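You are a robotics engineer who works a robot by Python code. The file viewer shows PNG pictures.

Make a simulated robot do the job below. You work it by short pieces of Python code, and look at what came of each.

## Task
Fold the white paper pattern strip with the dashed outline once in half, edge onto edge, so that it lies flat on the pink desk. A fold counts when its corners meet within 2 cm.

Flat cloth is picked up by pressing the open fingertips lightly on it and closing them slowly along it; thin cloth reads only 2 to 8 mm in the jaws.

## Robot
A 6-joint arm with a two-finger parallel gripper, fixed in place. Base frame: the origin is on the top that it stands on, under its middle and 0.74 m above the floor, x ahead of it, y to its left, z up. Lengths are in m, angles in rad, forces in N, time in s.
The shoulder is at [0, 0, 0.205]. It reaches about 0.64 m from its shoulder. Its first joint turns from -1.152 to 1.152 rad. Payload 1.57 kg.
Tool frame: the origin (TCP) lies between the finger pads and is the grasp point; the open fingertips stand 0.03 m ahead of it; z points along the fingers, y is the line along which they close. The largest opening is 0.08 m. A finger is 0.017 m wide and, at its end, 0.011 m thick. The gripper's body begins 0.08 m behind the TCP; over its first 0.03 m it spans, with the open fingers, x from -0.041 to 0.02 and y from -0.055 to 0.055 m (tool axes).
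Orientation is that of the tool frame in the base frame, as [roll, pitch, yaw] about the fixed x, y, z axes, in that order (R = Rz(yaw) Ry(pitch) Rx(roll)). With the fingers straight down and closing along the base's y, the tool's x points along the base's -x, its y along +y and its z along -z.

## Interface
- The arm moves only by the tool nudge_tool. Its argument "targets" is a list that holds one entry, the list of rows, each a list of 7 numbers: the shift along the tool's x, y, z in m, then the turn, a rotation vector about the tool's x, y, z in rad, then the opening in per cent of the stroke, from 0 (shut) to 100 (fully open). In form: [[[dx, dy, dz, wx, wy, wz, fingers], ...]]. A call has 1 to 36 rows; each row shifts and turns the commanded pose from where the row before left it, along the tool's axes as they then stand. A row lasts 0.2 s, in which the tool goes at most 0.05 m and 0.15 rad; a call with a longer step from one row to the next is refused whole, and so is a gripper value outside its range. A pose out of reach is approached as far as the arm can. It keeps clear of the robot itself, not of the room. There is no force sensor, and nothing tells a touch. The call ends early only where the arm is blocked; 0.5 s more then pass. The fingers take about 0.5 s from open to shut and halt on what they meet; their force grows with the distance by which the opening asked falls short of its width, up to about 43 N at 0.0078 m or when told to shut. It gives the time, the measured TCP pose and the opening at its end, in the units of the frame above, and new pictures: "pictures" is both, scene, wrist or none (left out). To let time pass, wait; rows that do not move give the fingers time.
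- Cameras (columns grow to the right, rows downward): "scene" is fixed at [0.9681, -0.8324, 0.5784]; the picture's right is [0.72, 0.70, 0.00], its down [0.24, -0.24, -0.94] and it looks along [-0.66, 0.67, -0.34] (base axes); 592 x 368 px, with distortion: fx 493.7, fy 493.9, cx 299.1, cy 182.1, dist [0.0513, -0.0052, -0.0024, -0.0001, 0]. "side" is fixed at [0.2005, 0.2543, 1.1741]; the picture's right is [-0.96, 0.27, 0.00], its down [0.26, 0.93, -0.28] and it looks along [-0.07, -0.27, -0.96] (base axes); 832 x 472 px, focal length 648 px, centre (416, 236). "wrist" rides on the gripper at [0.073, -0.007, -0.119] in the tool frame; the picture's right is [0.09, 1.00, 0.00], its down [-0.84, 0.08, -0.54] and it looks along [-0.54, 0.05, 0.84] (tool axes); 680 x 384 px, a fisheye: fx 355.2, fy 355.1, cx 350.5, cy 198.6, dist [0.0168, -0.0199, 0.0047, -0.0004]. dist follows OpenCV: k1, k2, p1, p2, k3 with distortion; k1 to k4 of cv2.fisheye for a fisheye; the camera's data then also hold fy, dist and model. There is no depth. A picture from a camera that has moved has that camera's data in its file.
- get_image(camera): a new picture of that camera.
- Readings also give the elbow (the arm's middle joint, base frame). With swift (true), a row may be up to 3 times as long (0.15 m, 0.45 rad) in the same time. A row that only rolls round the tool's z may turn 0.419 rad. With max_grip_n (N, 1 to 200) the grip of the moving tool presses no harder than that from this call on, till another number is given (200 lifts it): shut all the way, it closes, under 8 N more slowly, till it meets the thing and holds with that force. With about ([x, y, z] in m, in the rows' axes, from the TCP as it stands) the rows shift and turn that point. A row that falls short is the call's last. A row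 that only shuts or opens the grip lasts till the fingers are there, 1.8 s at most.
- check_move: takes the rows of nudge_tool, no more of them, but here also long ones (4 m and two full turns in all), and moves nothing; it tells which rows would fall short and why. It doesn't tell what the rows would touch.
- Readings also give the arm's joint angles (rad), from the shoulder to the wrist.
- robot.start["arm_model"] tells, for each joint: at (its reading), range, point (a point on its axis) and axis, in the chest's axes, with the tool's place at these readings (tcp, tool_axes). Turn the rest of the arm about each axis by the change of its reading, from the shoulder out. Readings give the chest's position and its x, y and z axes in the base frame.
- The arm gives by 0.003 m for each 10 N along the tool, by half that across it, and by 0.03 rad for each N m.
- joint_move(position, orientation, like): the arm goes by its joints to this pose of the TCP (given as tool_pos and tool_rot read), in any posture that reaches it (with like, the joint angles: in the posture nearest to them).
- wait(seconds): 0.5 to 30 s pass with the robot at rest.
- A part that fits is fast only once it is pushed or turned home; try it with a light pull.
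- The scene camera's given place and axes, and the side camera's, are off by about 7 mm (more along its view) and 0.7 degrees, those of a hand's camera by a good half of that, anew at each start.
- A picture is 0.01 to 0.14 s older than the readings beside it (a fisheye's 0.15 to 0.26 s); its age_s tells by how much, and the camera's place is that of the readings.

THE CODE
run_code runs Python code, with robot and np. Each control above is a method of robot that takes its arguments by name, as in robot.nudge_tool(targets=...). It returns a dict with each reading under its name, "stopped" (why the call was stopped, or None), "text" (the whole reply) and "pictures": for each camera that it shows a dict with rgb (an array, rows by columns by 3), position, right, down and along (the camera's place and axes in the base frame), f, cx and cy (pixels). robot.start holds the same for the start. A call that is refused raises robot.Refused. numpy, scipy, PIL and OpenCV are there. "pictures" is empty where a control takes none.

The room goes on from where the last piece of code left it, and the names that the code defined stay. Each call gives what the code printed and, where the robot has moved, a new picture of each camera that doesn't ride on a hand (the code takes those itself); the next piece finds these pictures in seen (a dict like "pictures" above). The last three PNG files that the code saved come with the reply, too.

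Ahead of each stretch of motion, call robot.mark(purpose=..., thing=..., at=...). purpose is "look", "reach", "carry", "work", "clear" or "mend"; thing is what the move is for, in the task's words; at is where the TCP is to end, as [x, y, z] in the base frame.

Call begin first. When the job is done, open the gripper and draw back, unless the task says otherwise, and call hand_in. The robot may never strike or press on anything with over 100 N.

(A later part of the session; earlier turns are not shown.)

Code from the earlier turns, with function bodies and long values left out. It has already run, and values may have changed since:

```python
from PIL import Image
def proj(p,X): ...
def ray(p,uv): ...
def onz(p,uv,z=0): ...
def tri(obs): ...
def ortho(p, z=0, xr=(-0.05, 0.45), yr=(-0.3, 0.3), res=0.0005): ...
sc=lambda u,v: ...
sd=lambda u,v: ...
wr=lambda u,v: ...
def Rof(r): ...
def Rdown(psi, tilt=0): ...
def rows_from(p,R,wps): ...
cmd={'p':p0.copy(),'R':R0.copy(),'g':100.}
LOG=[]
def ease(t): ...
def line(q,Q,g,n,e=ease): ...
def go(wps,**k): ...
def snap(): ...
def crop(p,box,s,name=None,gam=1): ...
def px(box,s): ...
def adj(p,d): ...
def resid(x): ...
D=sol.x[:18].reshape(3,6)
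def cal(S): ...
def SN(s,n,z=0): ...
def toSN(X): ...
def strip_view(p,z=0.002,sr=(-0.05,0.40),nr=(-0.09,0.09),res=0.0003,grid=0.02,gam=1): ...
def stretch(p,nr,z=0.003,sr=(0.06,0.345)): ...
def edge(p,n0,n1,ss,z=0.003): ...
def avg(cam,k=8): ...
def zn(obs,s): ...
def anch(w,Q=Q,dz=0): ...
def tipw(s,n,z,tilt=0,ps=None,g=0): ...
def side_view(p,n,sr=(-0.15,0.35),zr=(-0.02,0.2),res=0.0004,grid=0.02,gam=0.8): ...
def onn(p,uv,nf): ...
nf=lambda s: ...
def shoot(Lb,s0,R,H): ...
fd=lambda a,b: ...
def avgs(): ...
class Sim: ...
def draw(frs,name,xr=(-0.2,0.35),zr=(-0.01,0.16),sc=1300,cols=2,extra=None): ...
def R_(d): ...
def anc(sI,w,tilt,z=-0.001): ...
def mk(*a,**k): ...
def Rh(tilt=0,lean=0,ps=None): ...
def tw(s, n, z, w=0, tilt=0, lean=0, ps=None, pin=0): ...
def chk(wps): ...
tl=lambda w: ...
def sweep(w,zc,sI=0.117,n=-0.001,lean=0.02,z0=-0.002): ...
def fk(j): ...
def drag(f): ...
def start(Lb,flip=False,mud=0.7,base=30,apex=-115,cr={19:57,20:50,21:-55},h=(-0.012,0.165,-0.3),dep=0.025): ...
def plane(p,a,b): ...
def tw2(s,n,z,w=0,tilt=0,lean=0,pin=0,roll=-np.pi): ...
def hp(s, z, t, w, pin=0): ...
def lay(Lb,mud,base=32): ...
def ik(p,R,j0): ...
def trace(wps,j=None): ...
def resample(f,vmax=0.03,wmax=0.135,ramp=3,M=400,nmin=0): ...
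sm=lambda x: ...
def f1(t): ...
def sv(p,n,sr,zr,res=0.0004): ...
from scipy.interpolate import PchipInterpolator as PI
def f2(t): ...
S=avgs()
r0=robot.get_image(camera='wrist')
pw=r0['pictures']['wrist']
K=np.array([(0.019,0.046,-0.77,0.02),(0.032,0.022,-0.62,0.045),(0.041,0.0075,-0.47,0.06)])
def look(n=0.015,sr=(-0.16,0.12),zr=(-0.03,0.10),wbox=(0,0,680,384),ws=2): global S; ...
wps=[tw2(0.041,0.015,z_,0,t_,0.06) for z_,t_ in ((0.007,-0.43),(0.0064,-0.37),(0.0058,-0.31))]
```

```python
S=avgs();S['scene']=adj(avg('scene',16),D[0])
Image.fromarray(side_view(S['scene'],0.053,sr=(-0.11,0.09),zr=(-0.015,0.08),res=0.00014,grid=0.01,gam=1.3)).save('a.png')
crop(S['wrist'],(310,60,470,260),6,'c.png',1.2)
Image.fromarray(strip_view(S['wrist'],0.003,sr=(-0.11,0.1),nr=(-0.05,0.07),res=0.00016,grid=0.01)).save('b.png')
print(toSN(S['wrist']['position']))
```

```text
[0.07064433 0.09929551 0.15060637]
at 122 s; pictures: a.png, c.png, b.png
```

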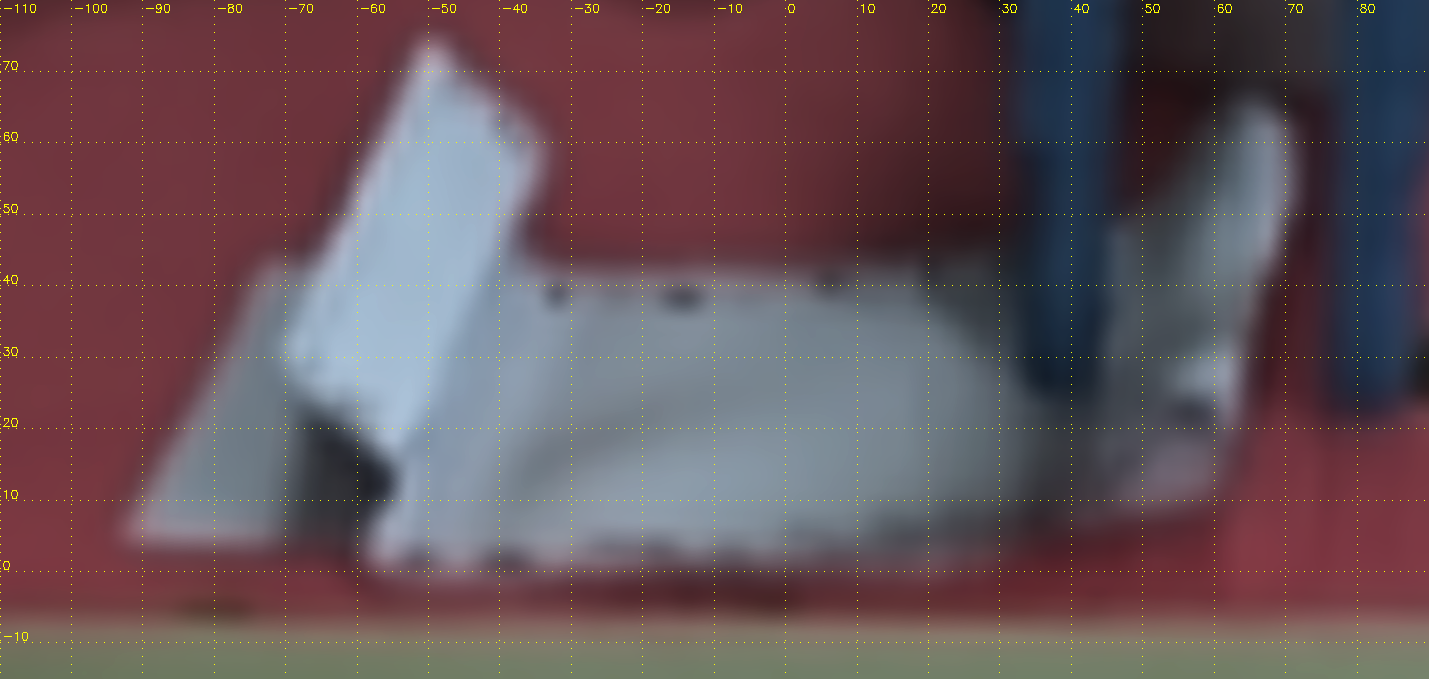

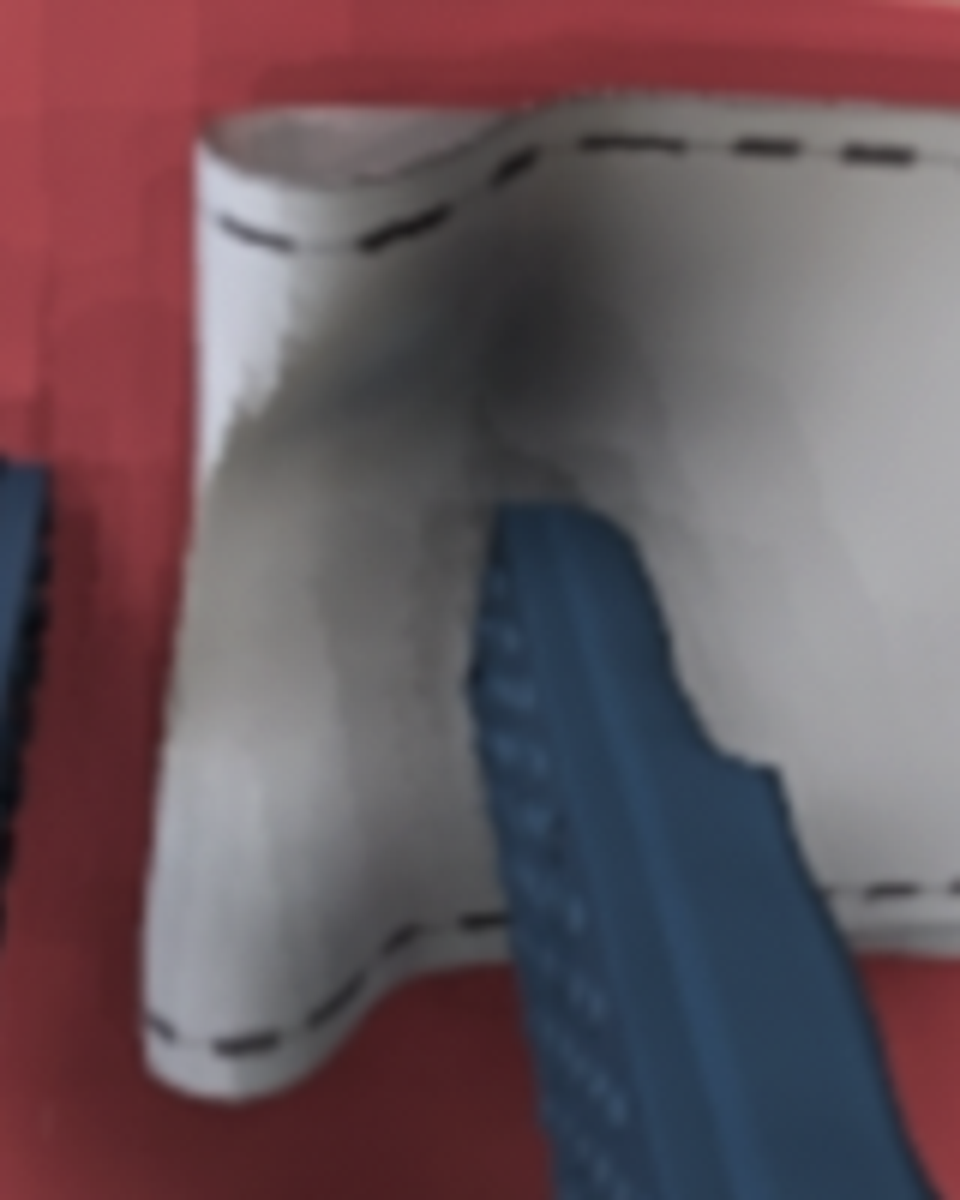

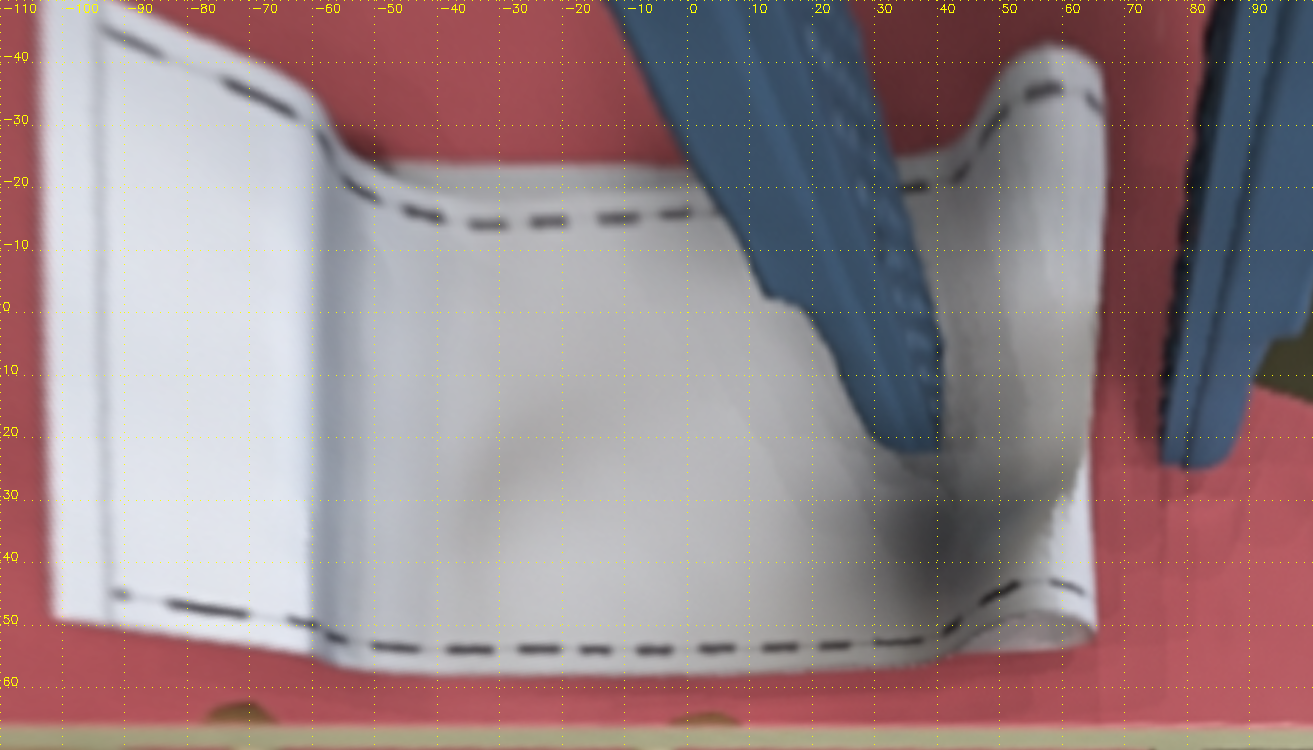

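```python
q=tw2(0.040,0.015,0.034,0.033,-0.02,0.03,-1)
wps=line(*q,5);print(chk(wps))
robot.mark(purpose='reach',thing='the fold of the white paper pattern strip, to crease its outer edge',at=[float(x) for x in q[0]])
r=go(wps)
def look2(n=0.055,sr=(-0.12,0.1),zr=(-0.015,0.085),wbox=(0,0,680,384),ws=2):
    global S
    S=avgs();S['scene']=adj(avg('scene',12),D[0])
    a=side_view(S['scene'],n,sr=sr,zr=zr,res=0.00017,grid=0.01,gam=1.1);b=strip_view(S['wrist'],0.003,sr=sr,nr=(-0.055,0.07),res=0.00017,grid=0.01)
    Image.fromarray(np.vstack([a,b])).save('a.png')
    crop(S['wrist'],wbox,ws,'c.png');print('cam',toSN(S['wrist']['position']).round(4))
look2()
```

```text
every row is in reach
stopped None t 123.3 pos [0.1165, -0.1291, 0.0634] cmd [ 0.1161 -0.1294  0.0637] rot [3.124, 0.036, -0.823] err [ 0.002 -0.006 -0.004] w 0.0327 j [0.595, 0.127, 0.0, 2.447, -0.017, 0.606, -2.899]
cam [0.0672 0.0927 0.1763]
at 123 s; pictures: scene, side, a.png, c.png
```

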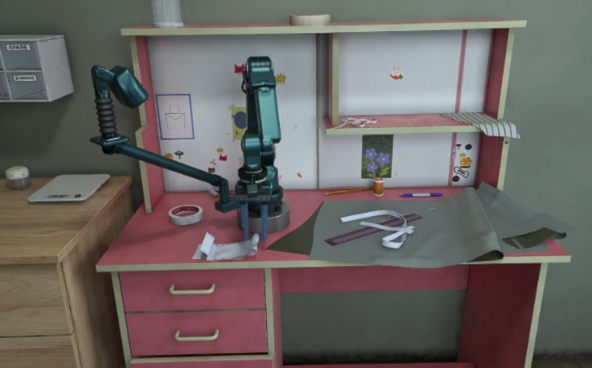

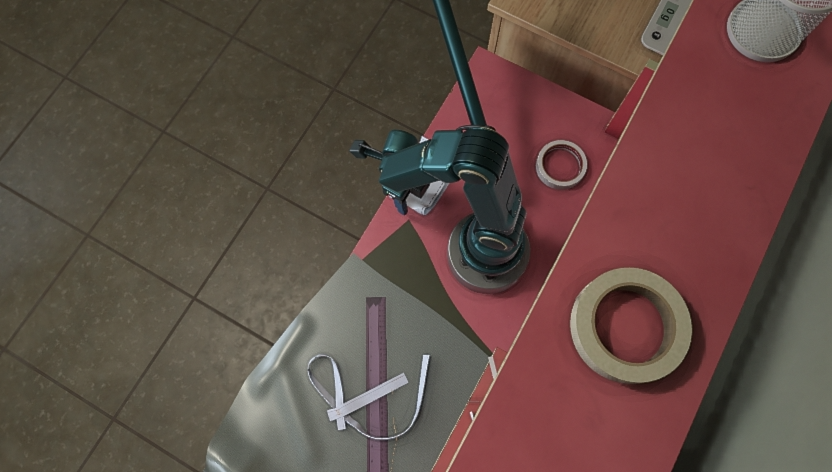

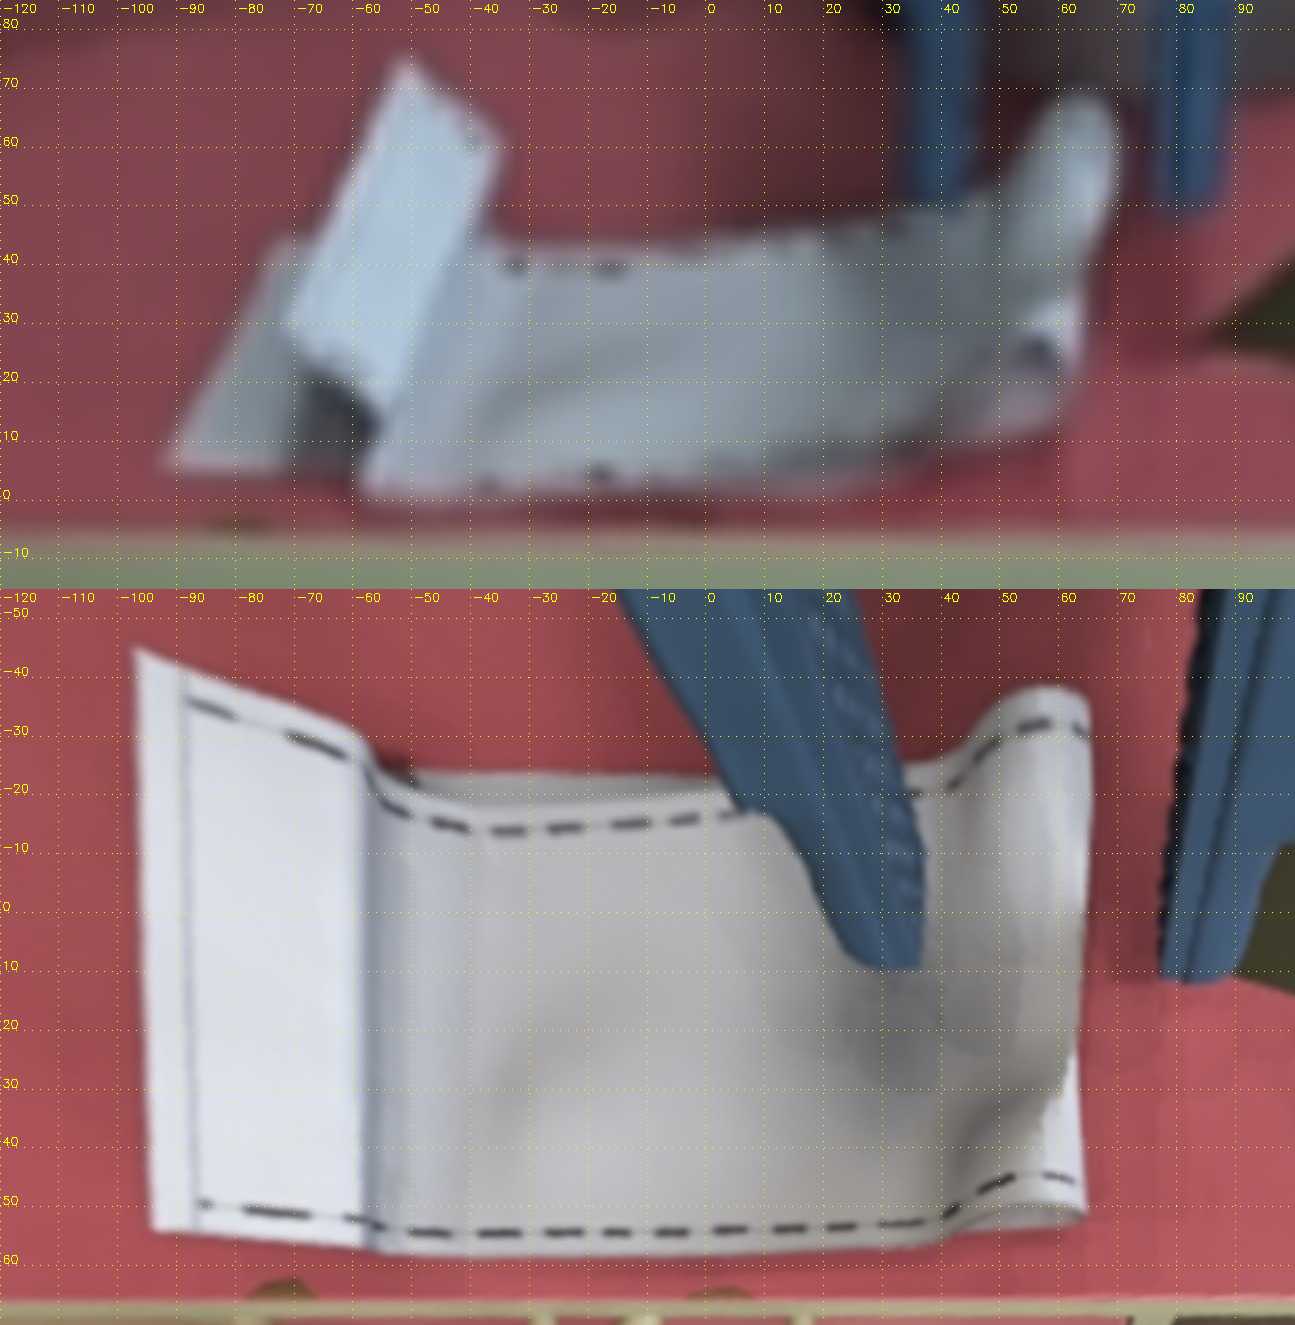

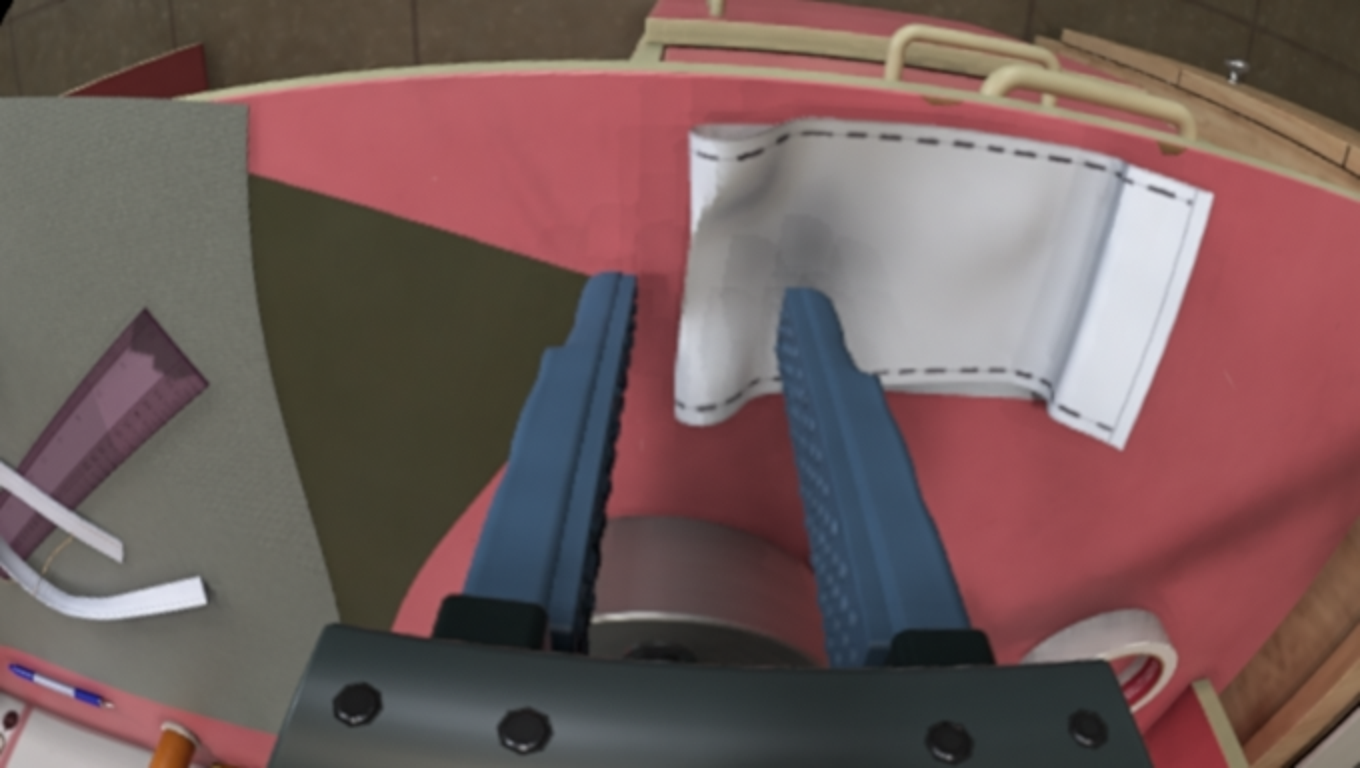

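```python
RL=-np.pi+0.06
def T(s,n,z,w,lean=0,tilt=0): return tw2(s,n,z,w,tilt,lean,-1,roll=RL)
wps=[T(0.039,0.021,0.035,0.029,0.02,-0.015),T(0.037,0.031,0.035,0.0253,0.01,-0.01),T(0.035,0.040,0.034,0.0217,0),T(0.0345,0.044,0.031,0.018,0)]
for s_,z_ in ((0.035,0.026),(0.036,0.021),(0.0375,0.016),(0.039,0.011),(0.040,0.007),(0.0405,0.004),(0.0405,0.002),(0.0405,0.0008),(0.0405,0.0008)):
    wps.append(T(s_,0.044,z_,0.018))
print(chk(wps));trace(wps[-1:]+[T(0.0405,-0.014,0.001,0.018,0.10)])
robot.mark(purpose='work',thing='crease the fold of the white paper pattern strip at its outer edge',at=[float(x) for x in wps[-1][0]])
r=go(wps);look2()
```

```text
every row is in reach
[0.049 0.044 0.001] [ 0.67  0.34  2.38  0.    0.42 -2.92] 1e-14
[ 0.049 -0.014  0.001] [ 0.65  0.25  2.55  0.04  0.44 -2.94] 5e-10
stopped None t 126.1 pos [0.13, -0.155, 0.0315] cmd [ 0.1304 -0.1543  0.0308] rot [3.137, 0.004, -0.888] err [-0.005 -0.004  0.001] w 0.0177 j [0.661, 0.337, 0.0, 2.379, -0.01, 0.429, -2.906]
cam [0.053  0.1177 0.1488]
at 126 s; pictures: scene, side, a.png, c.png
```

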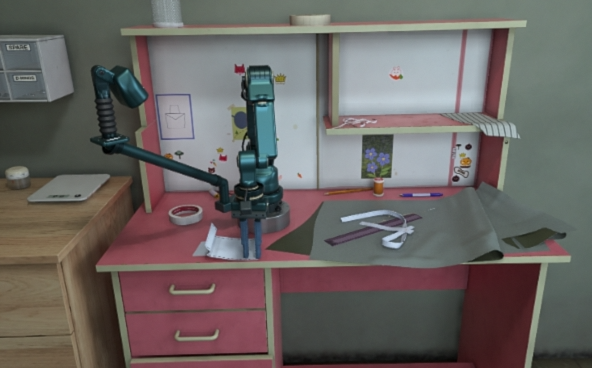

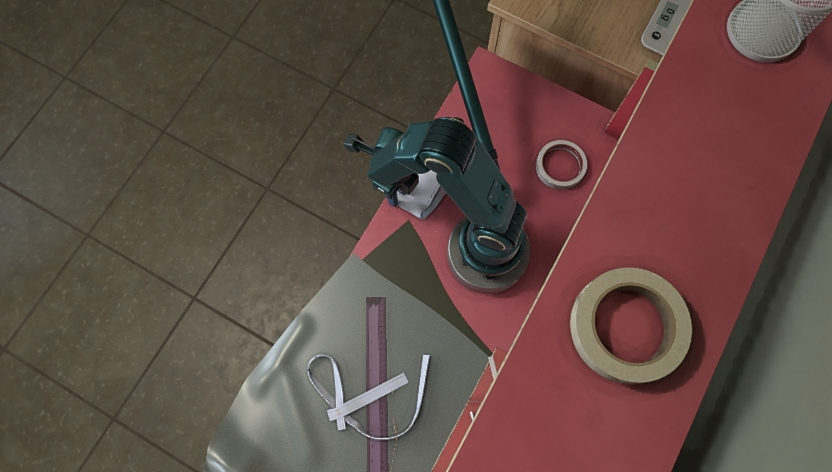

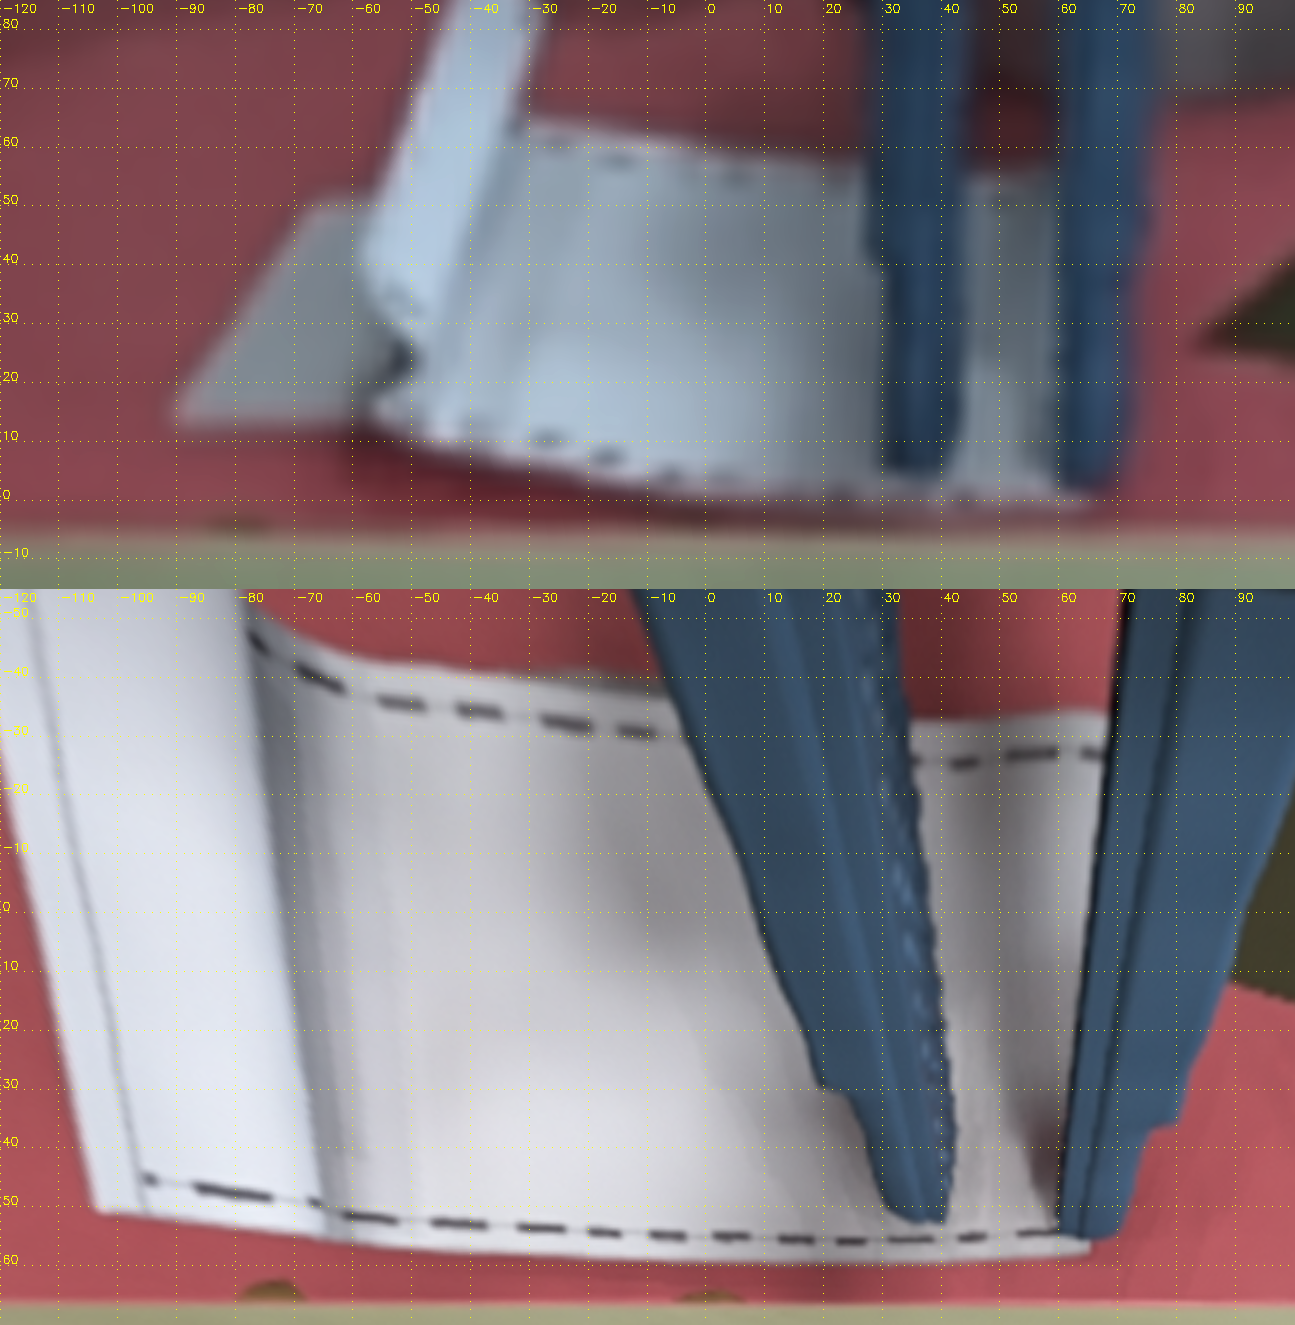

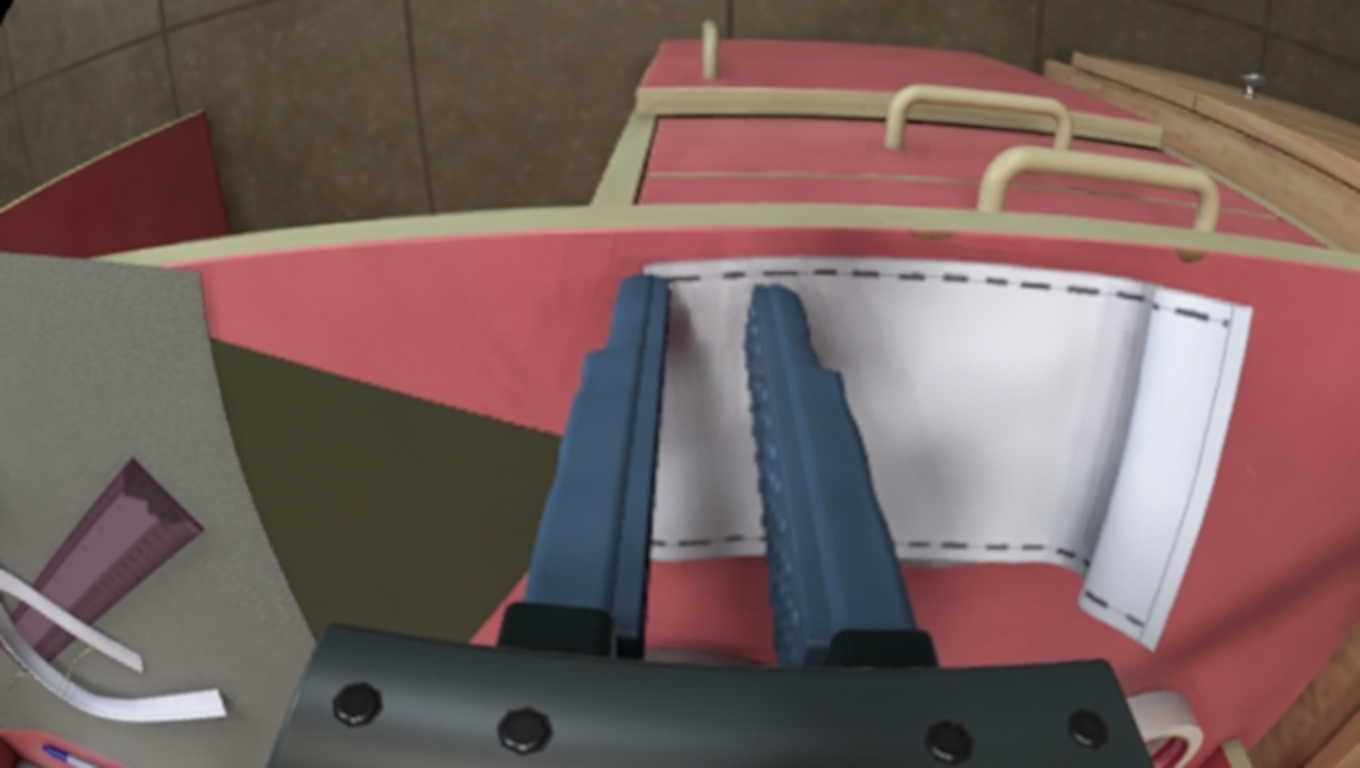

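```python
K=np.array([(0.0405,0.044,0.0008,0),(0.040,0.044,0.012,0),(0.038,0.042,0.027,0.01),(0.037,0.028,0.035,0.04),(0.036,0.003,0.036,0.09),(0.036,-0.013,0.034,0.12)])
pf=PI(np.arange(len(K)),K)
def f3(t):
    s_,n_,z_,l_=pf(t*(len(K)-1));return T(s_,n_,z_,0.018,l_)
wps=resample(f3,vmax=0.013,wmax=0.06,ramp=2);print(len(wps),chk(wps))
robot.mark(purpose='reach',thing='the fold of the white paper pattern strip, to crease its inner edge',at=[float(x) for x in wps[-1][0]])
r=go(wps);look2()
```

```text
9 every row is in reach
stopped None t 128.4 pos [0.0887, -0.1203, 0.0629] cmd [ 0.0894 -0.1199  0.0638] rot [3.131, 0.121, -0.887] err [-0.003 -0.001 -0.001] w 0.0176 j [0.679, 0.113, 0.0, 2.466, 0.024, 0.682, -2.951]
cam [0.048  0.0774 0.1699]
at 128 s; pictures: scene, side, a.png, c.png
```

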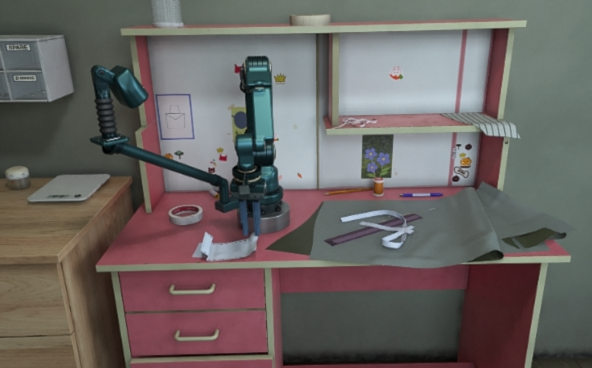

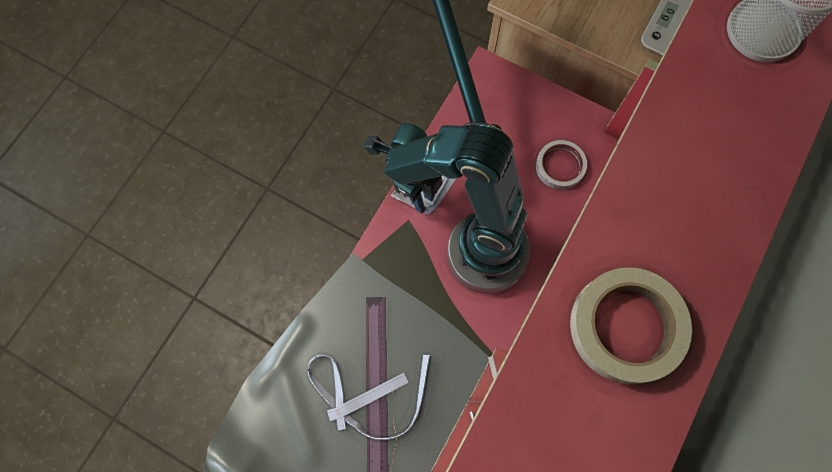

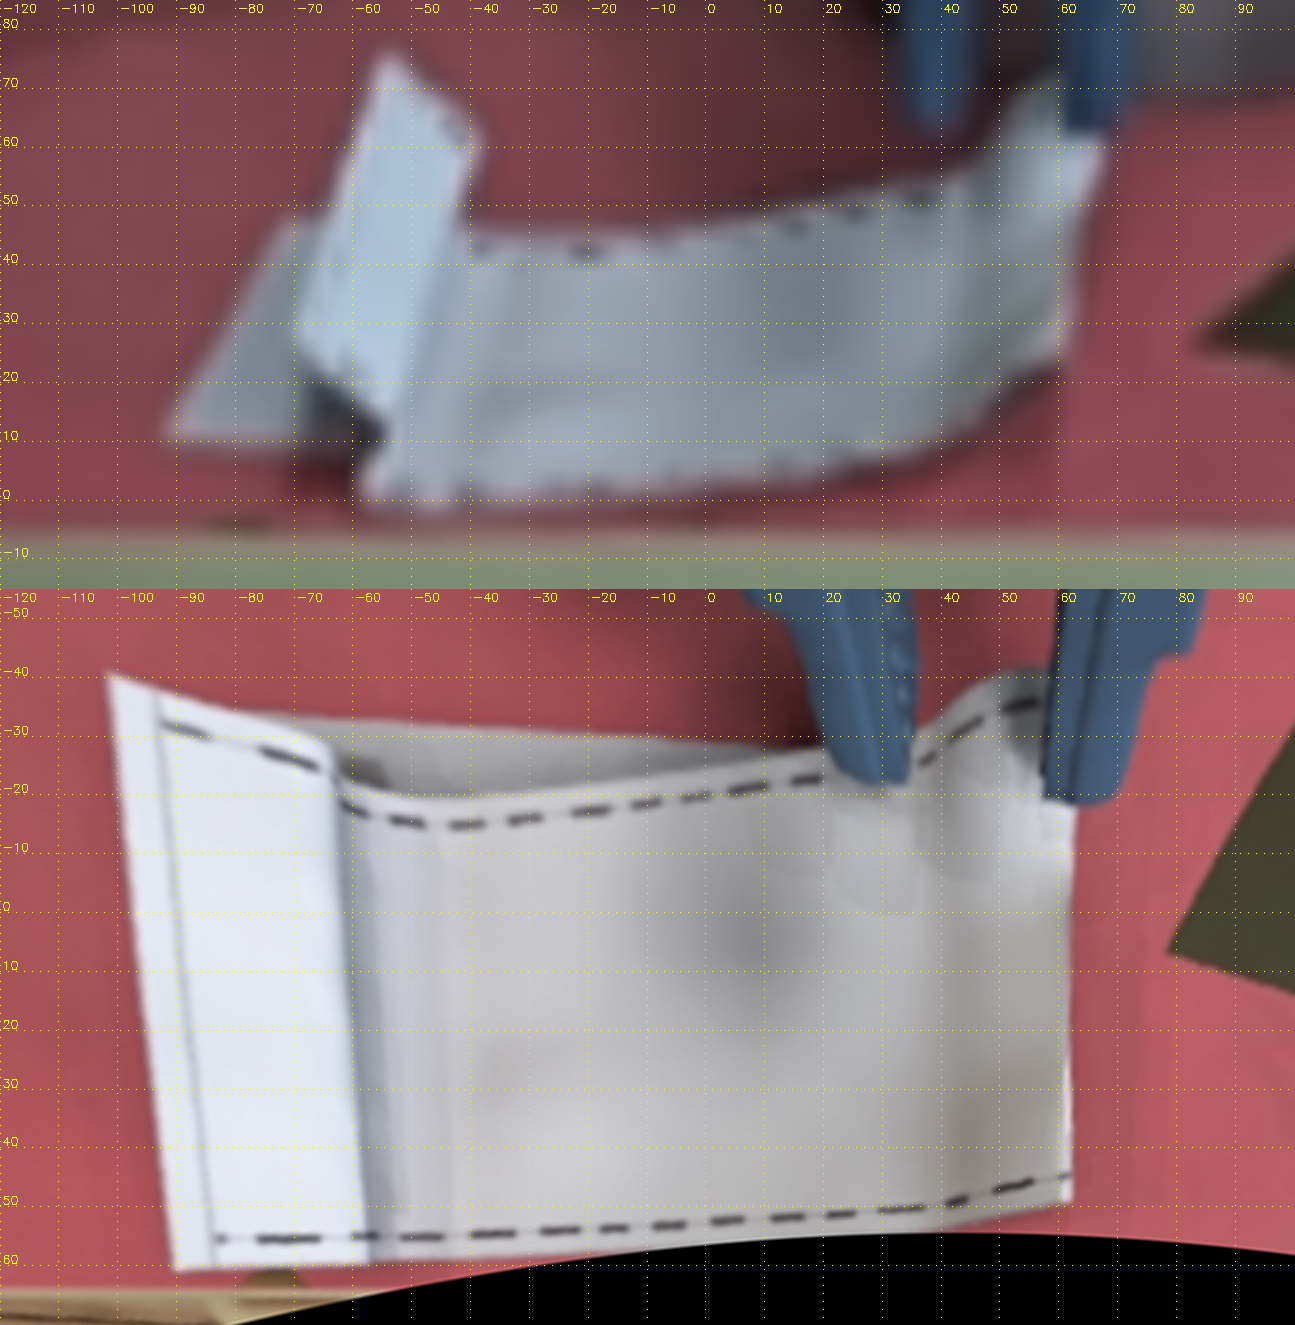

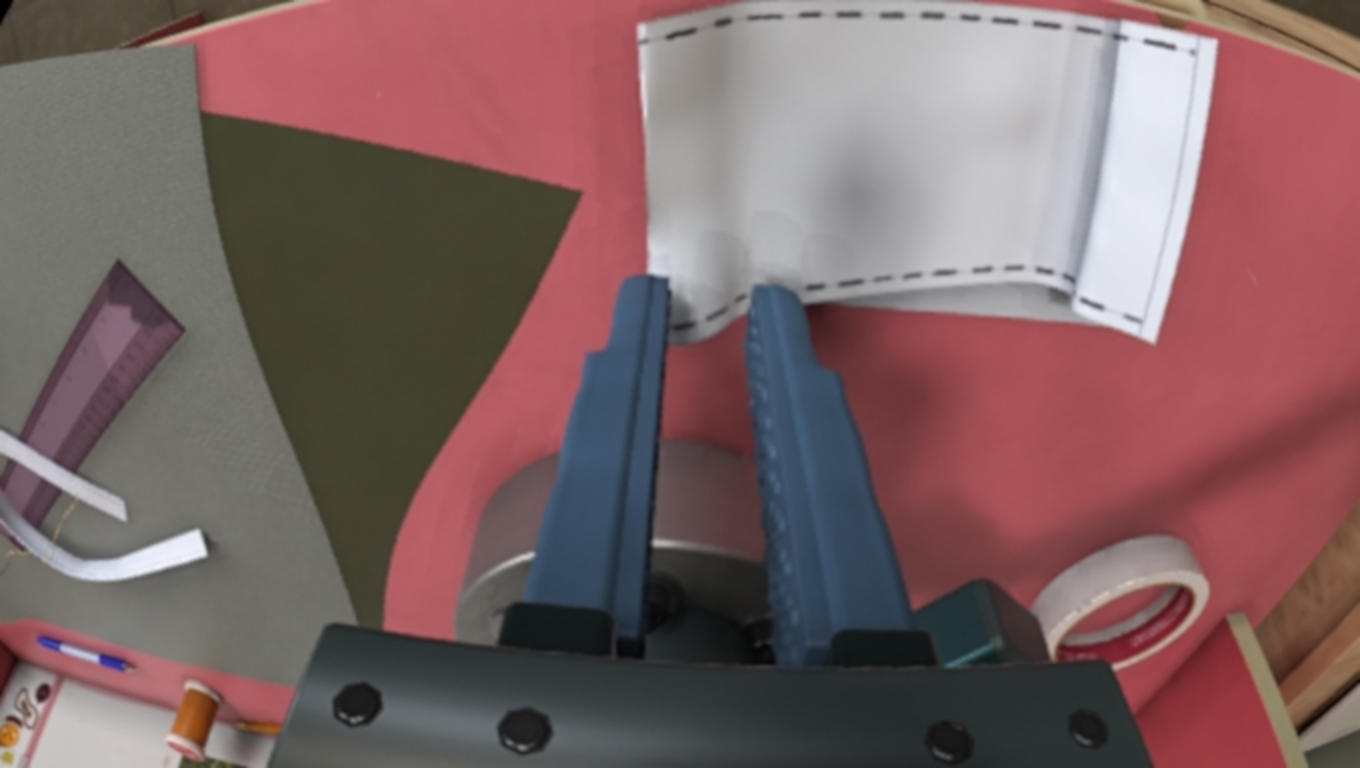

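```python
S['side']=adj(avg('side',10),D[1]);S['wrist']=adj(avg('wrist',8),D[2])
crop(S['side'],(380,160,470,230),14,'a.png',0.8)
crop(S['scene'],(188,226,268,268),18,'b.png',1.1)
crop(S['wrist'],(310,0,620,185),5,'c.png',1.2)
```

```text
at 128 s; pictures: a.png, b.png, c.png
```

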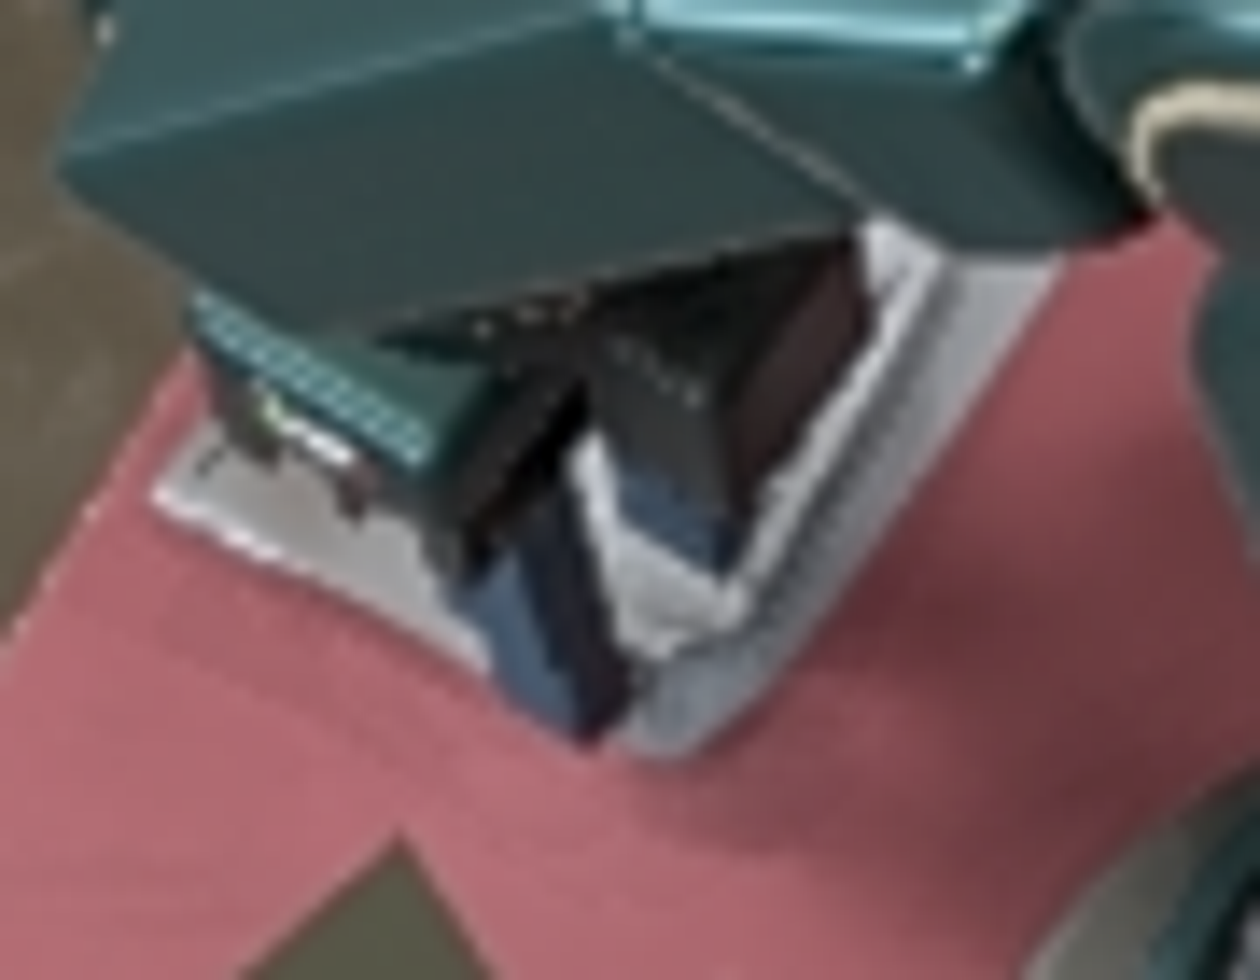

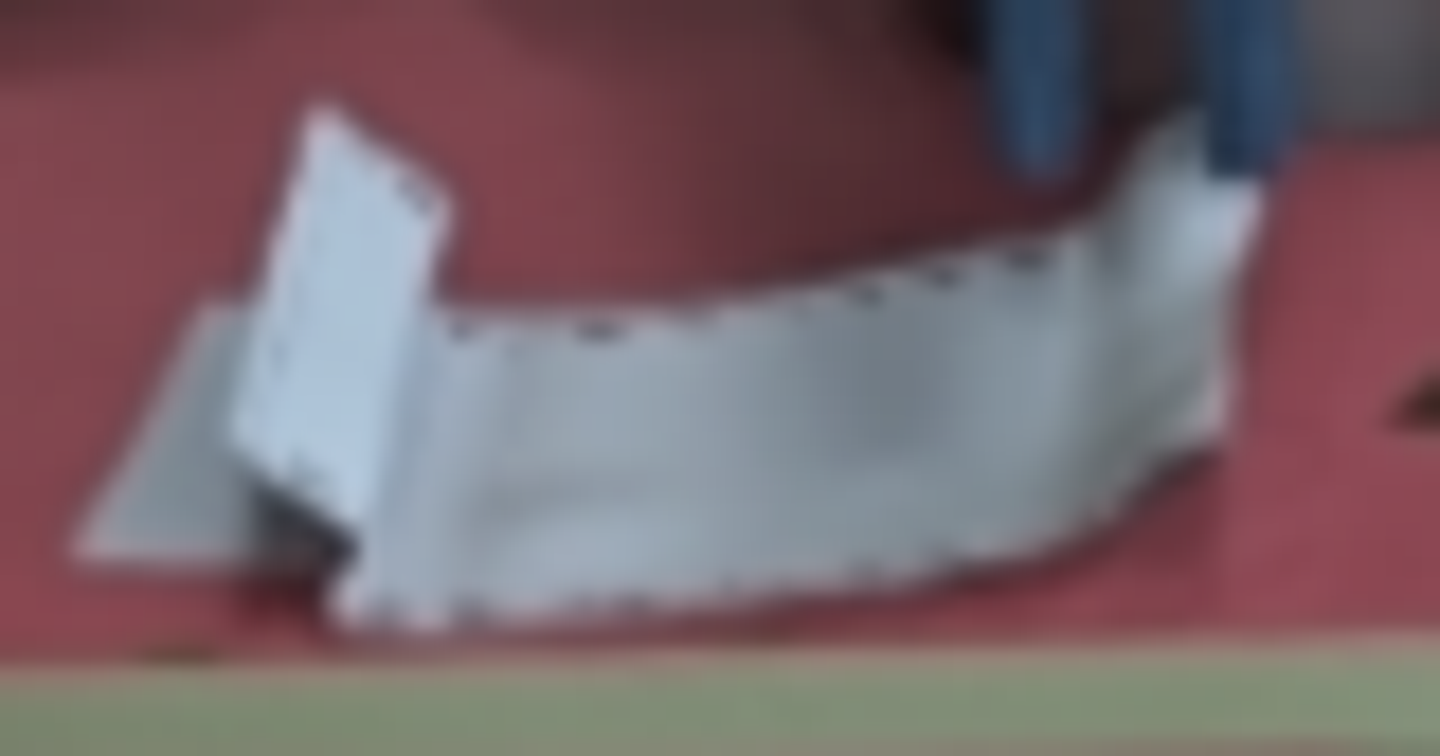

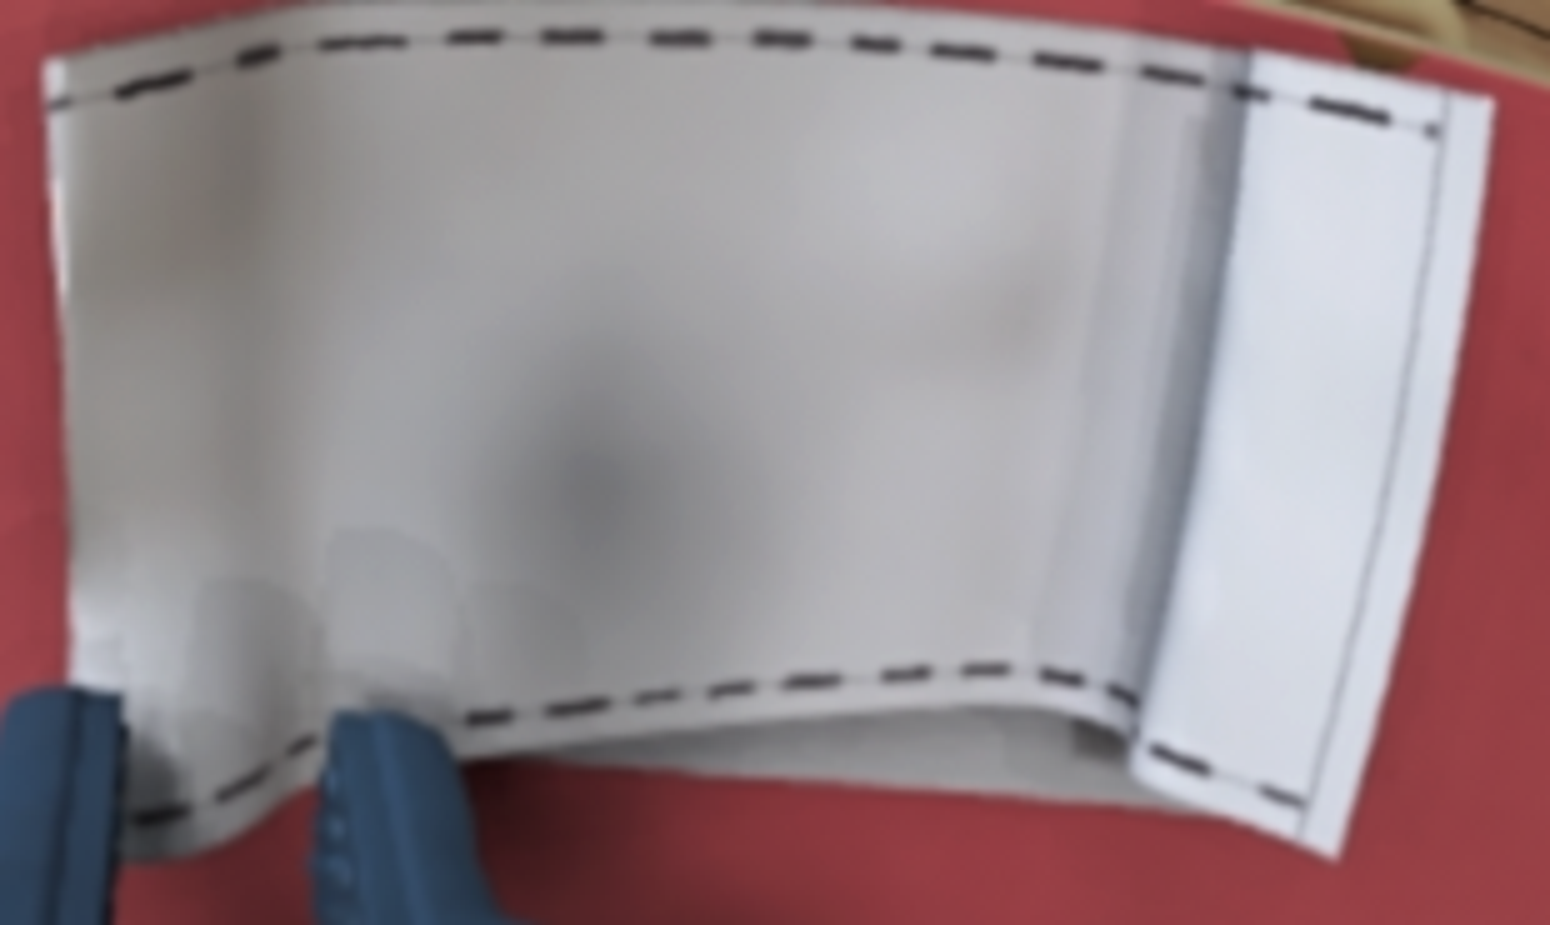

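```python
wps=[T(0.036+0.0045*i,-0.013,0.0345,0.018-0.0045*i,0.12) for i in (1,2,3,4)]
for s_,z_ in ((0.055,0.031),(0.058,0.026),(0.0605,0.021),(0.063,0.016),(0.065,0.011),(0.0665,0.007),(0.067,0.004),(0.067,0.002),(0.067,0.001),(0.067,0.001)):
    wps.append(T(s_,-0.014,z_,0.0,0.12))
print(chk(wps));trace(wps[-1:]+wps[3:4])
robot.mark(purpose='work',thing='crease the fold of the white paper pattern strip at its inner edge',at=[float(x) for x in wps[-1][0]])
r=go(wps);look2()
```

```text
every row is in reach
[ 0.067 -0.014  0.001] [ 0.55  0.26  2.53  0.07  0.47 -2.87] 2e-15
[ 0.054 -0.013  0.034] [ 0.63  0.1   2.47  0.04  0.68 -2.91] 7e-16
stopped None t 131.4 pos [0.1036, -0.1032, 0.033] cmd [ 0.1039 -0.1033  0.0308] rot [3.13, 0.121, -0.887] err [-0.004 -0.001 -0.001] w 0.0014 j [0.548, 0.258, 0.0, 2.525, 0.065, 0.475, -2.861]
cam [0.0701 0.0763 0.1399]
at 132 s; pictures: scene, side, a.png, c.png
```

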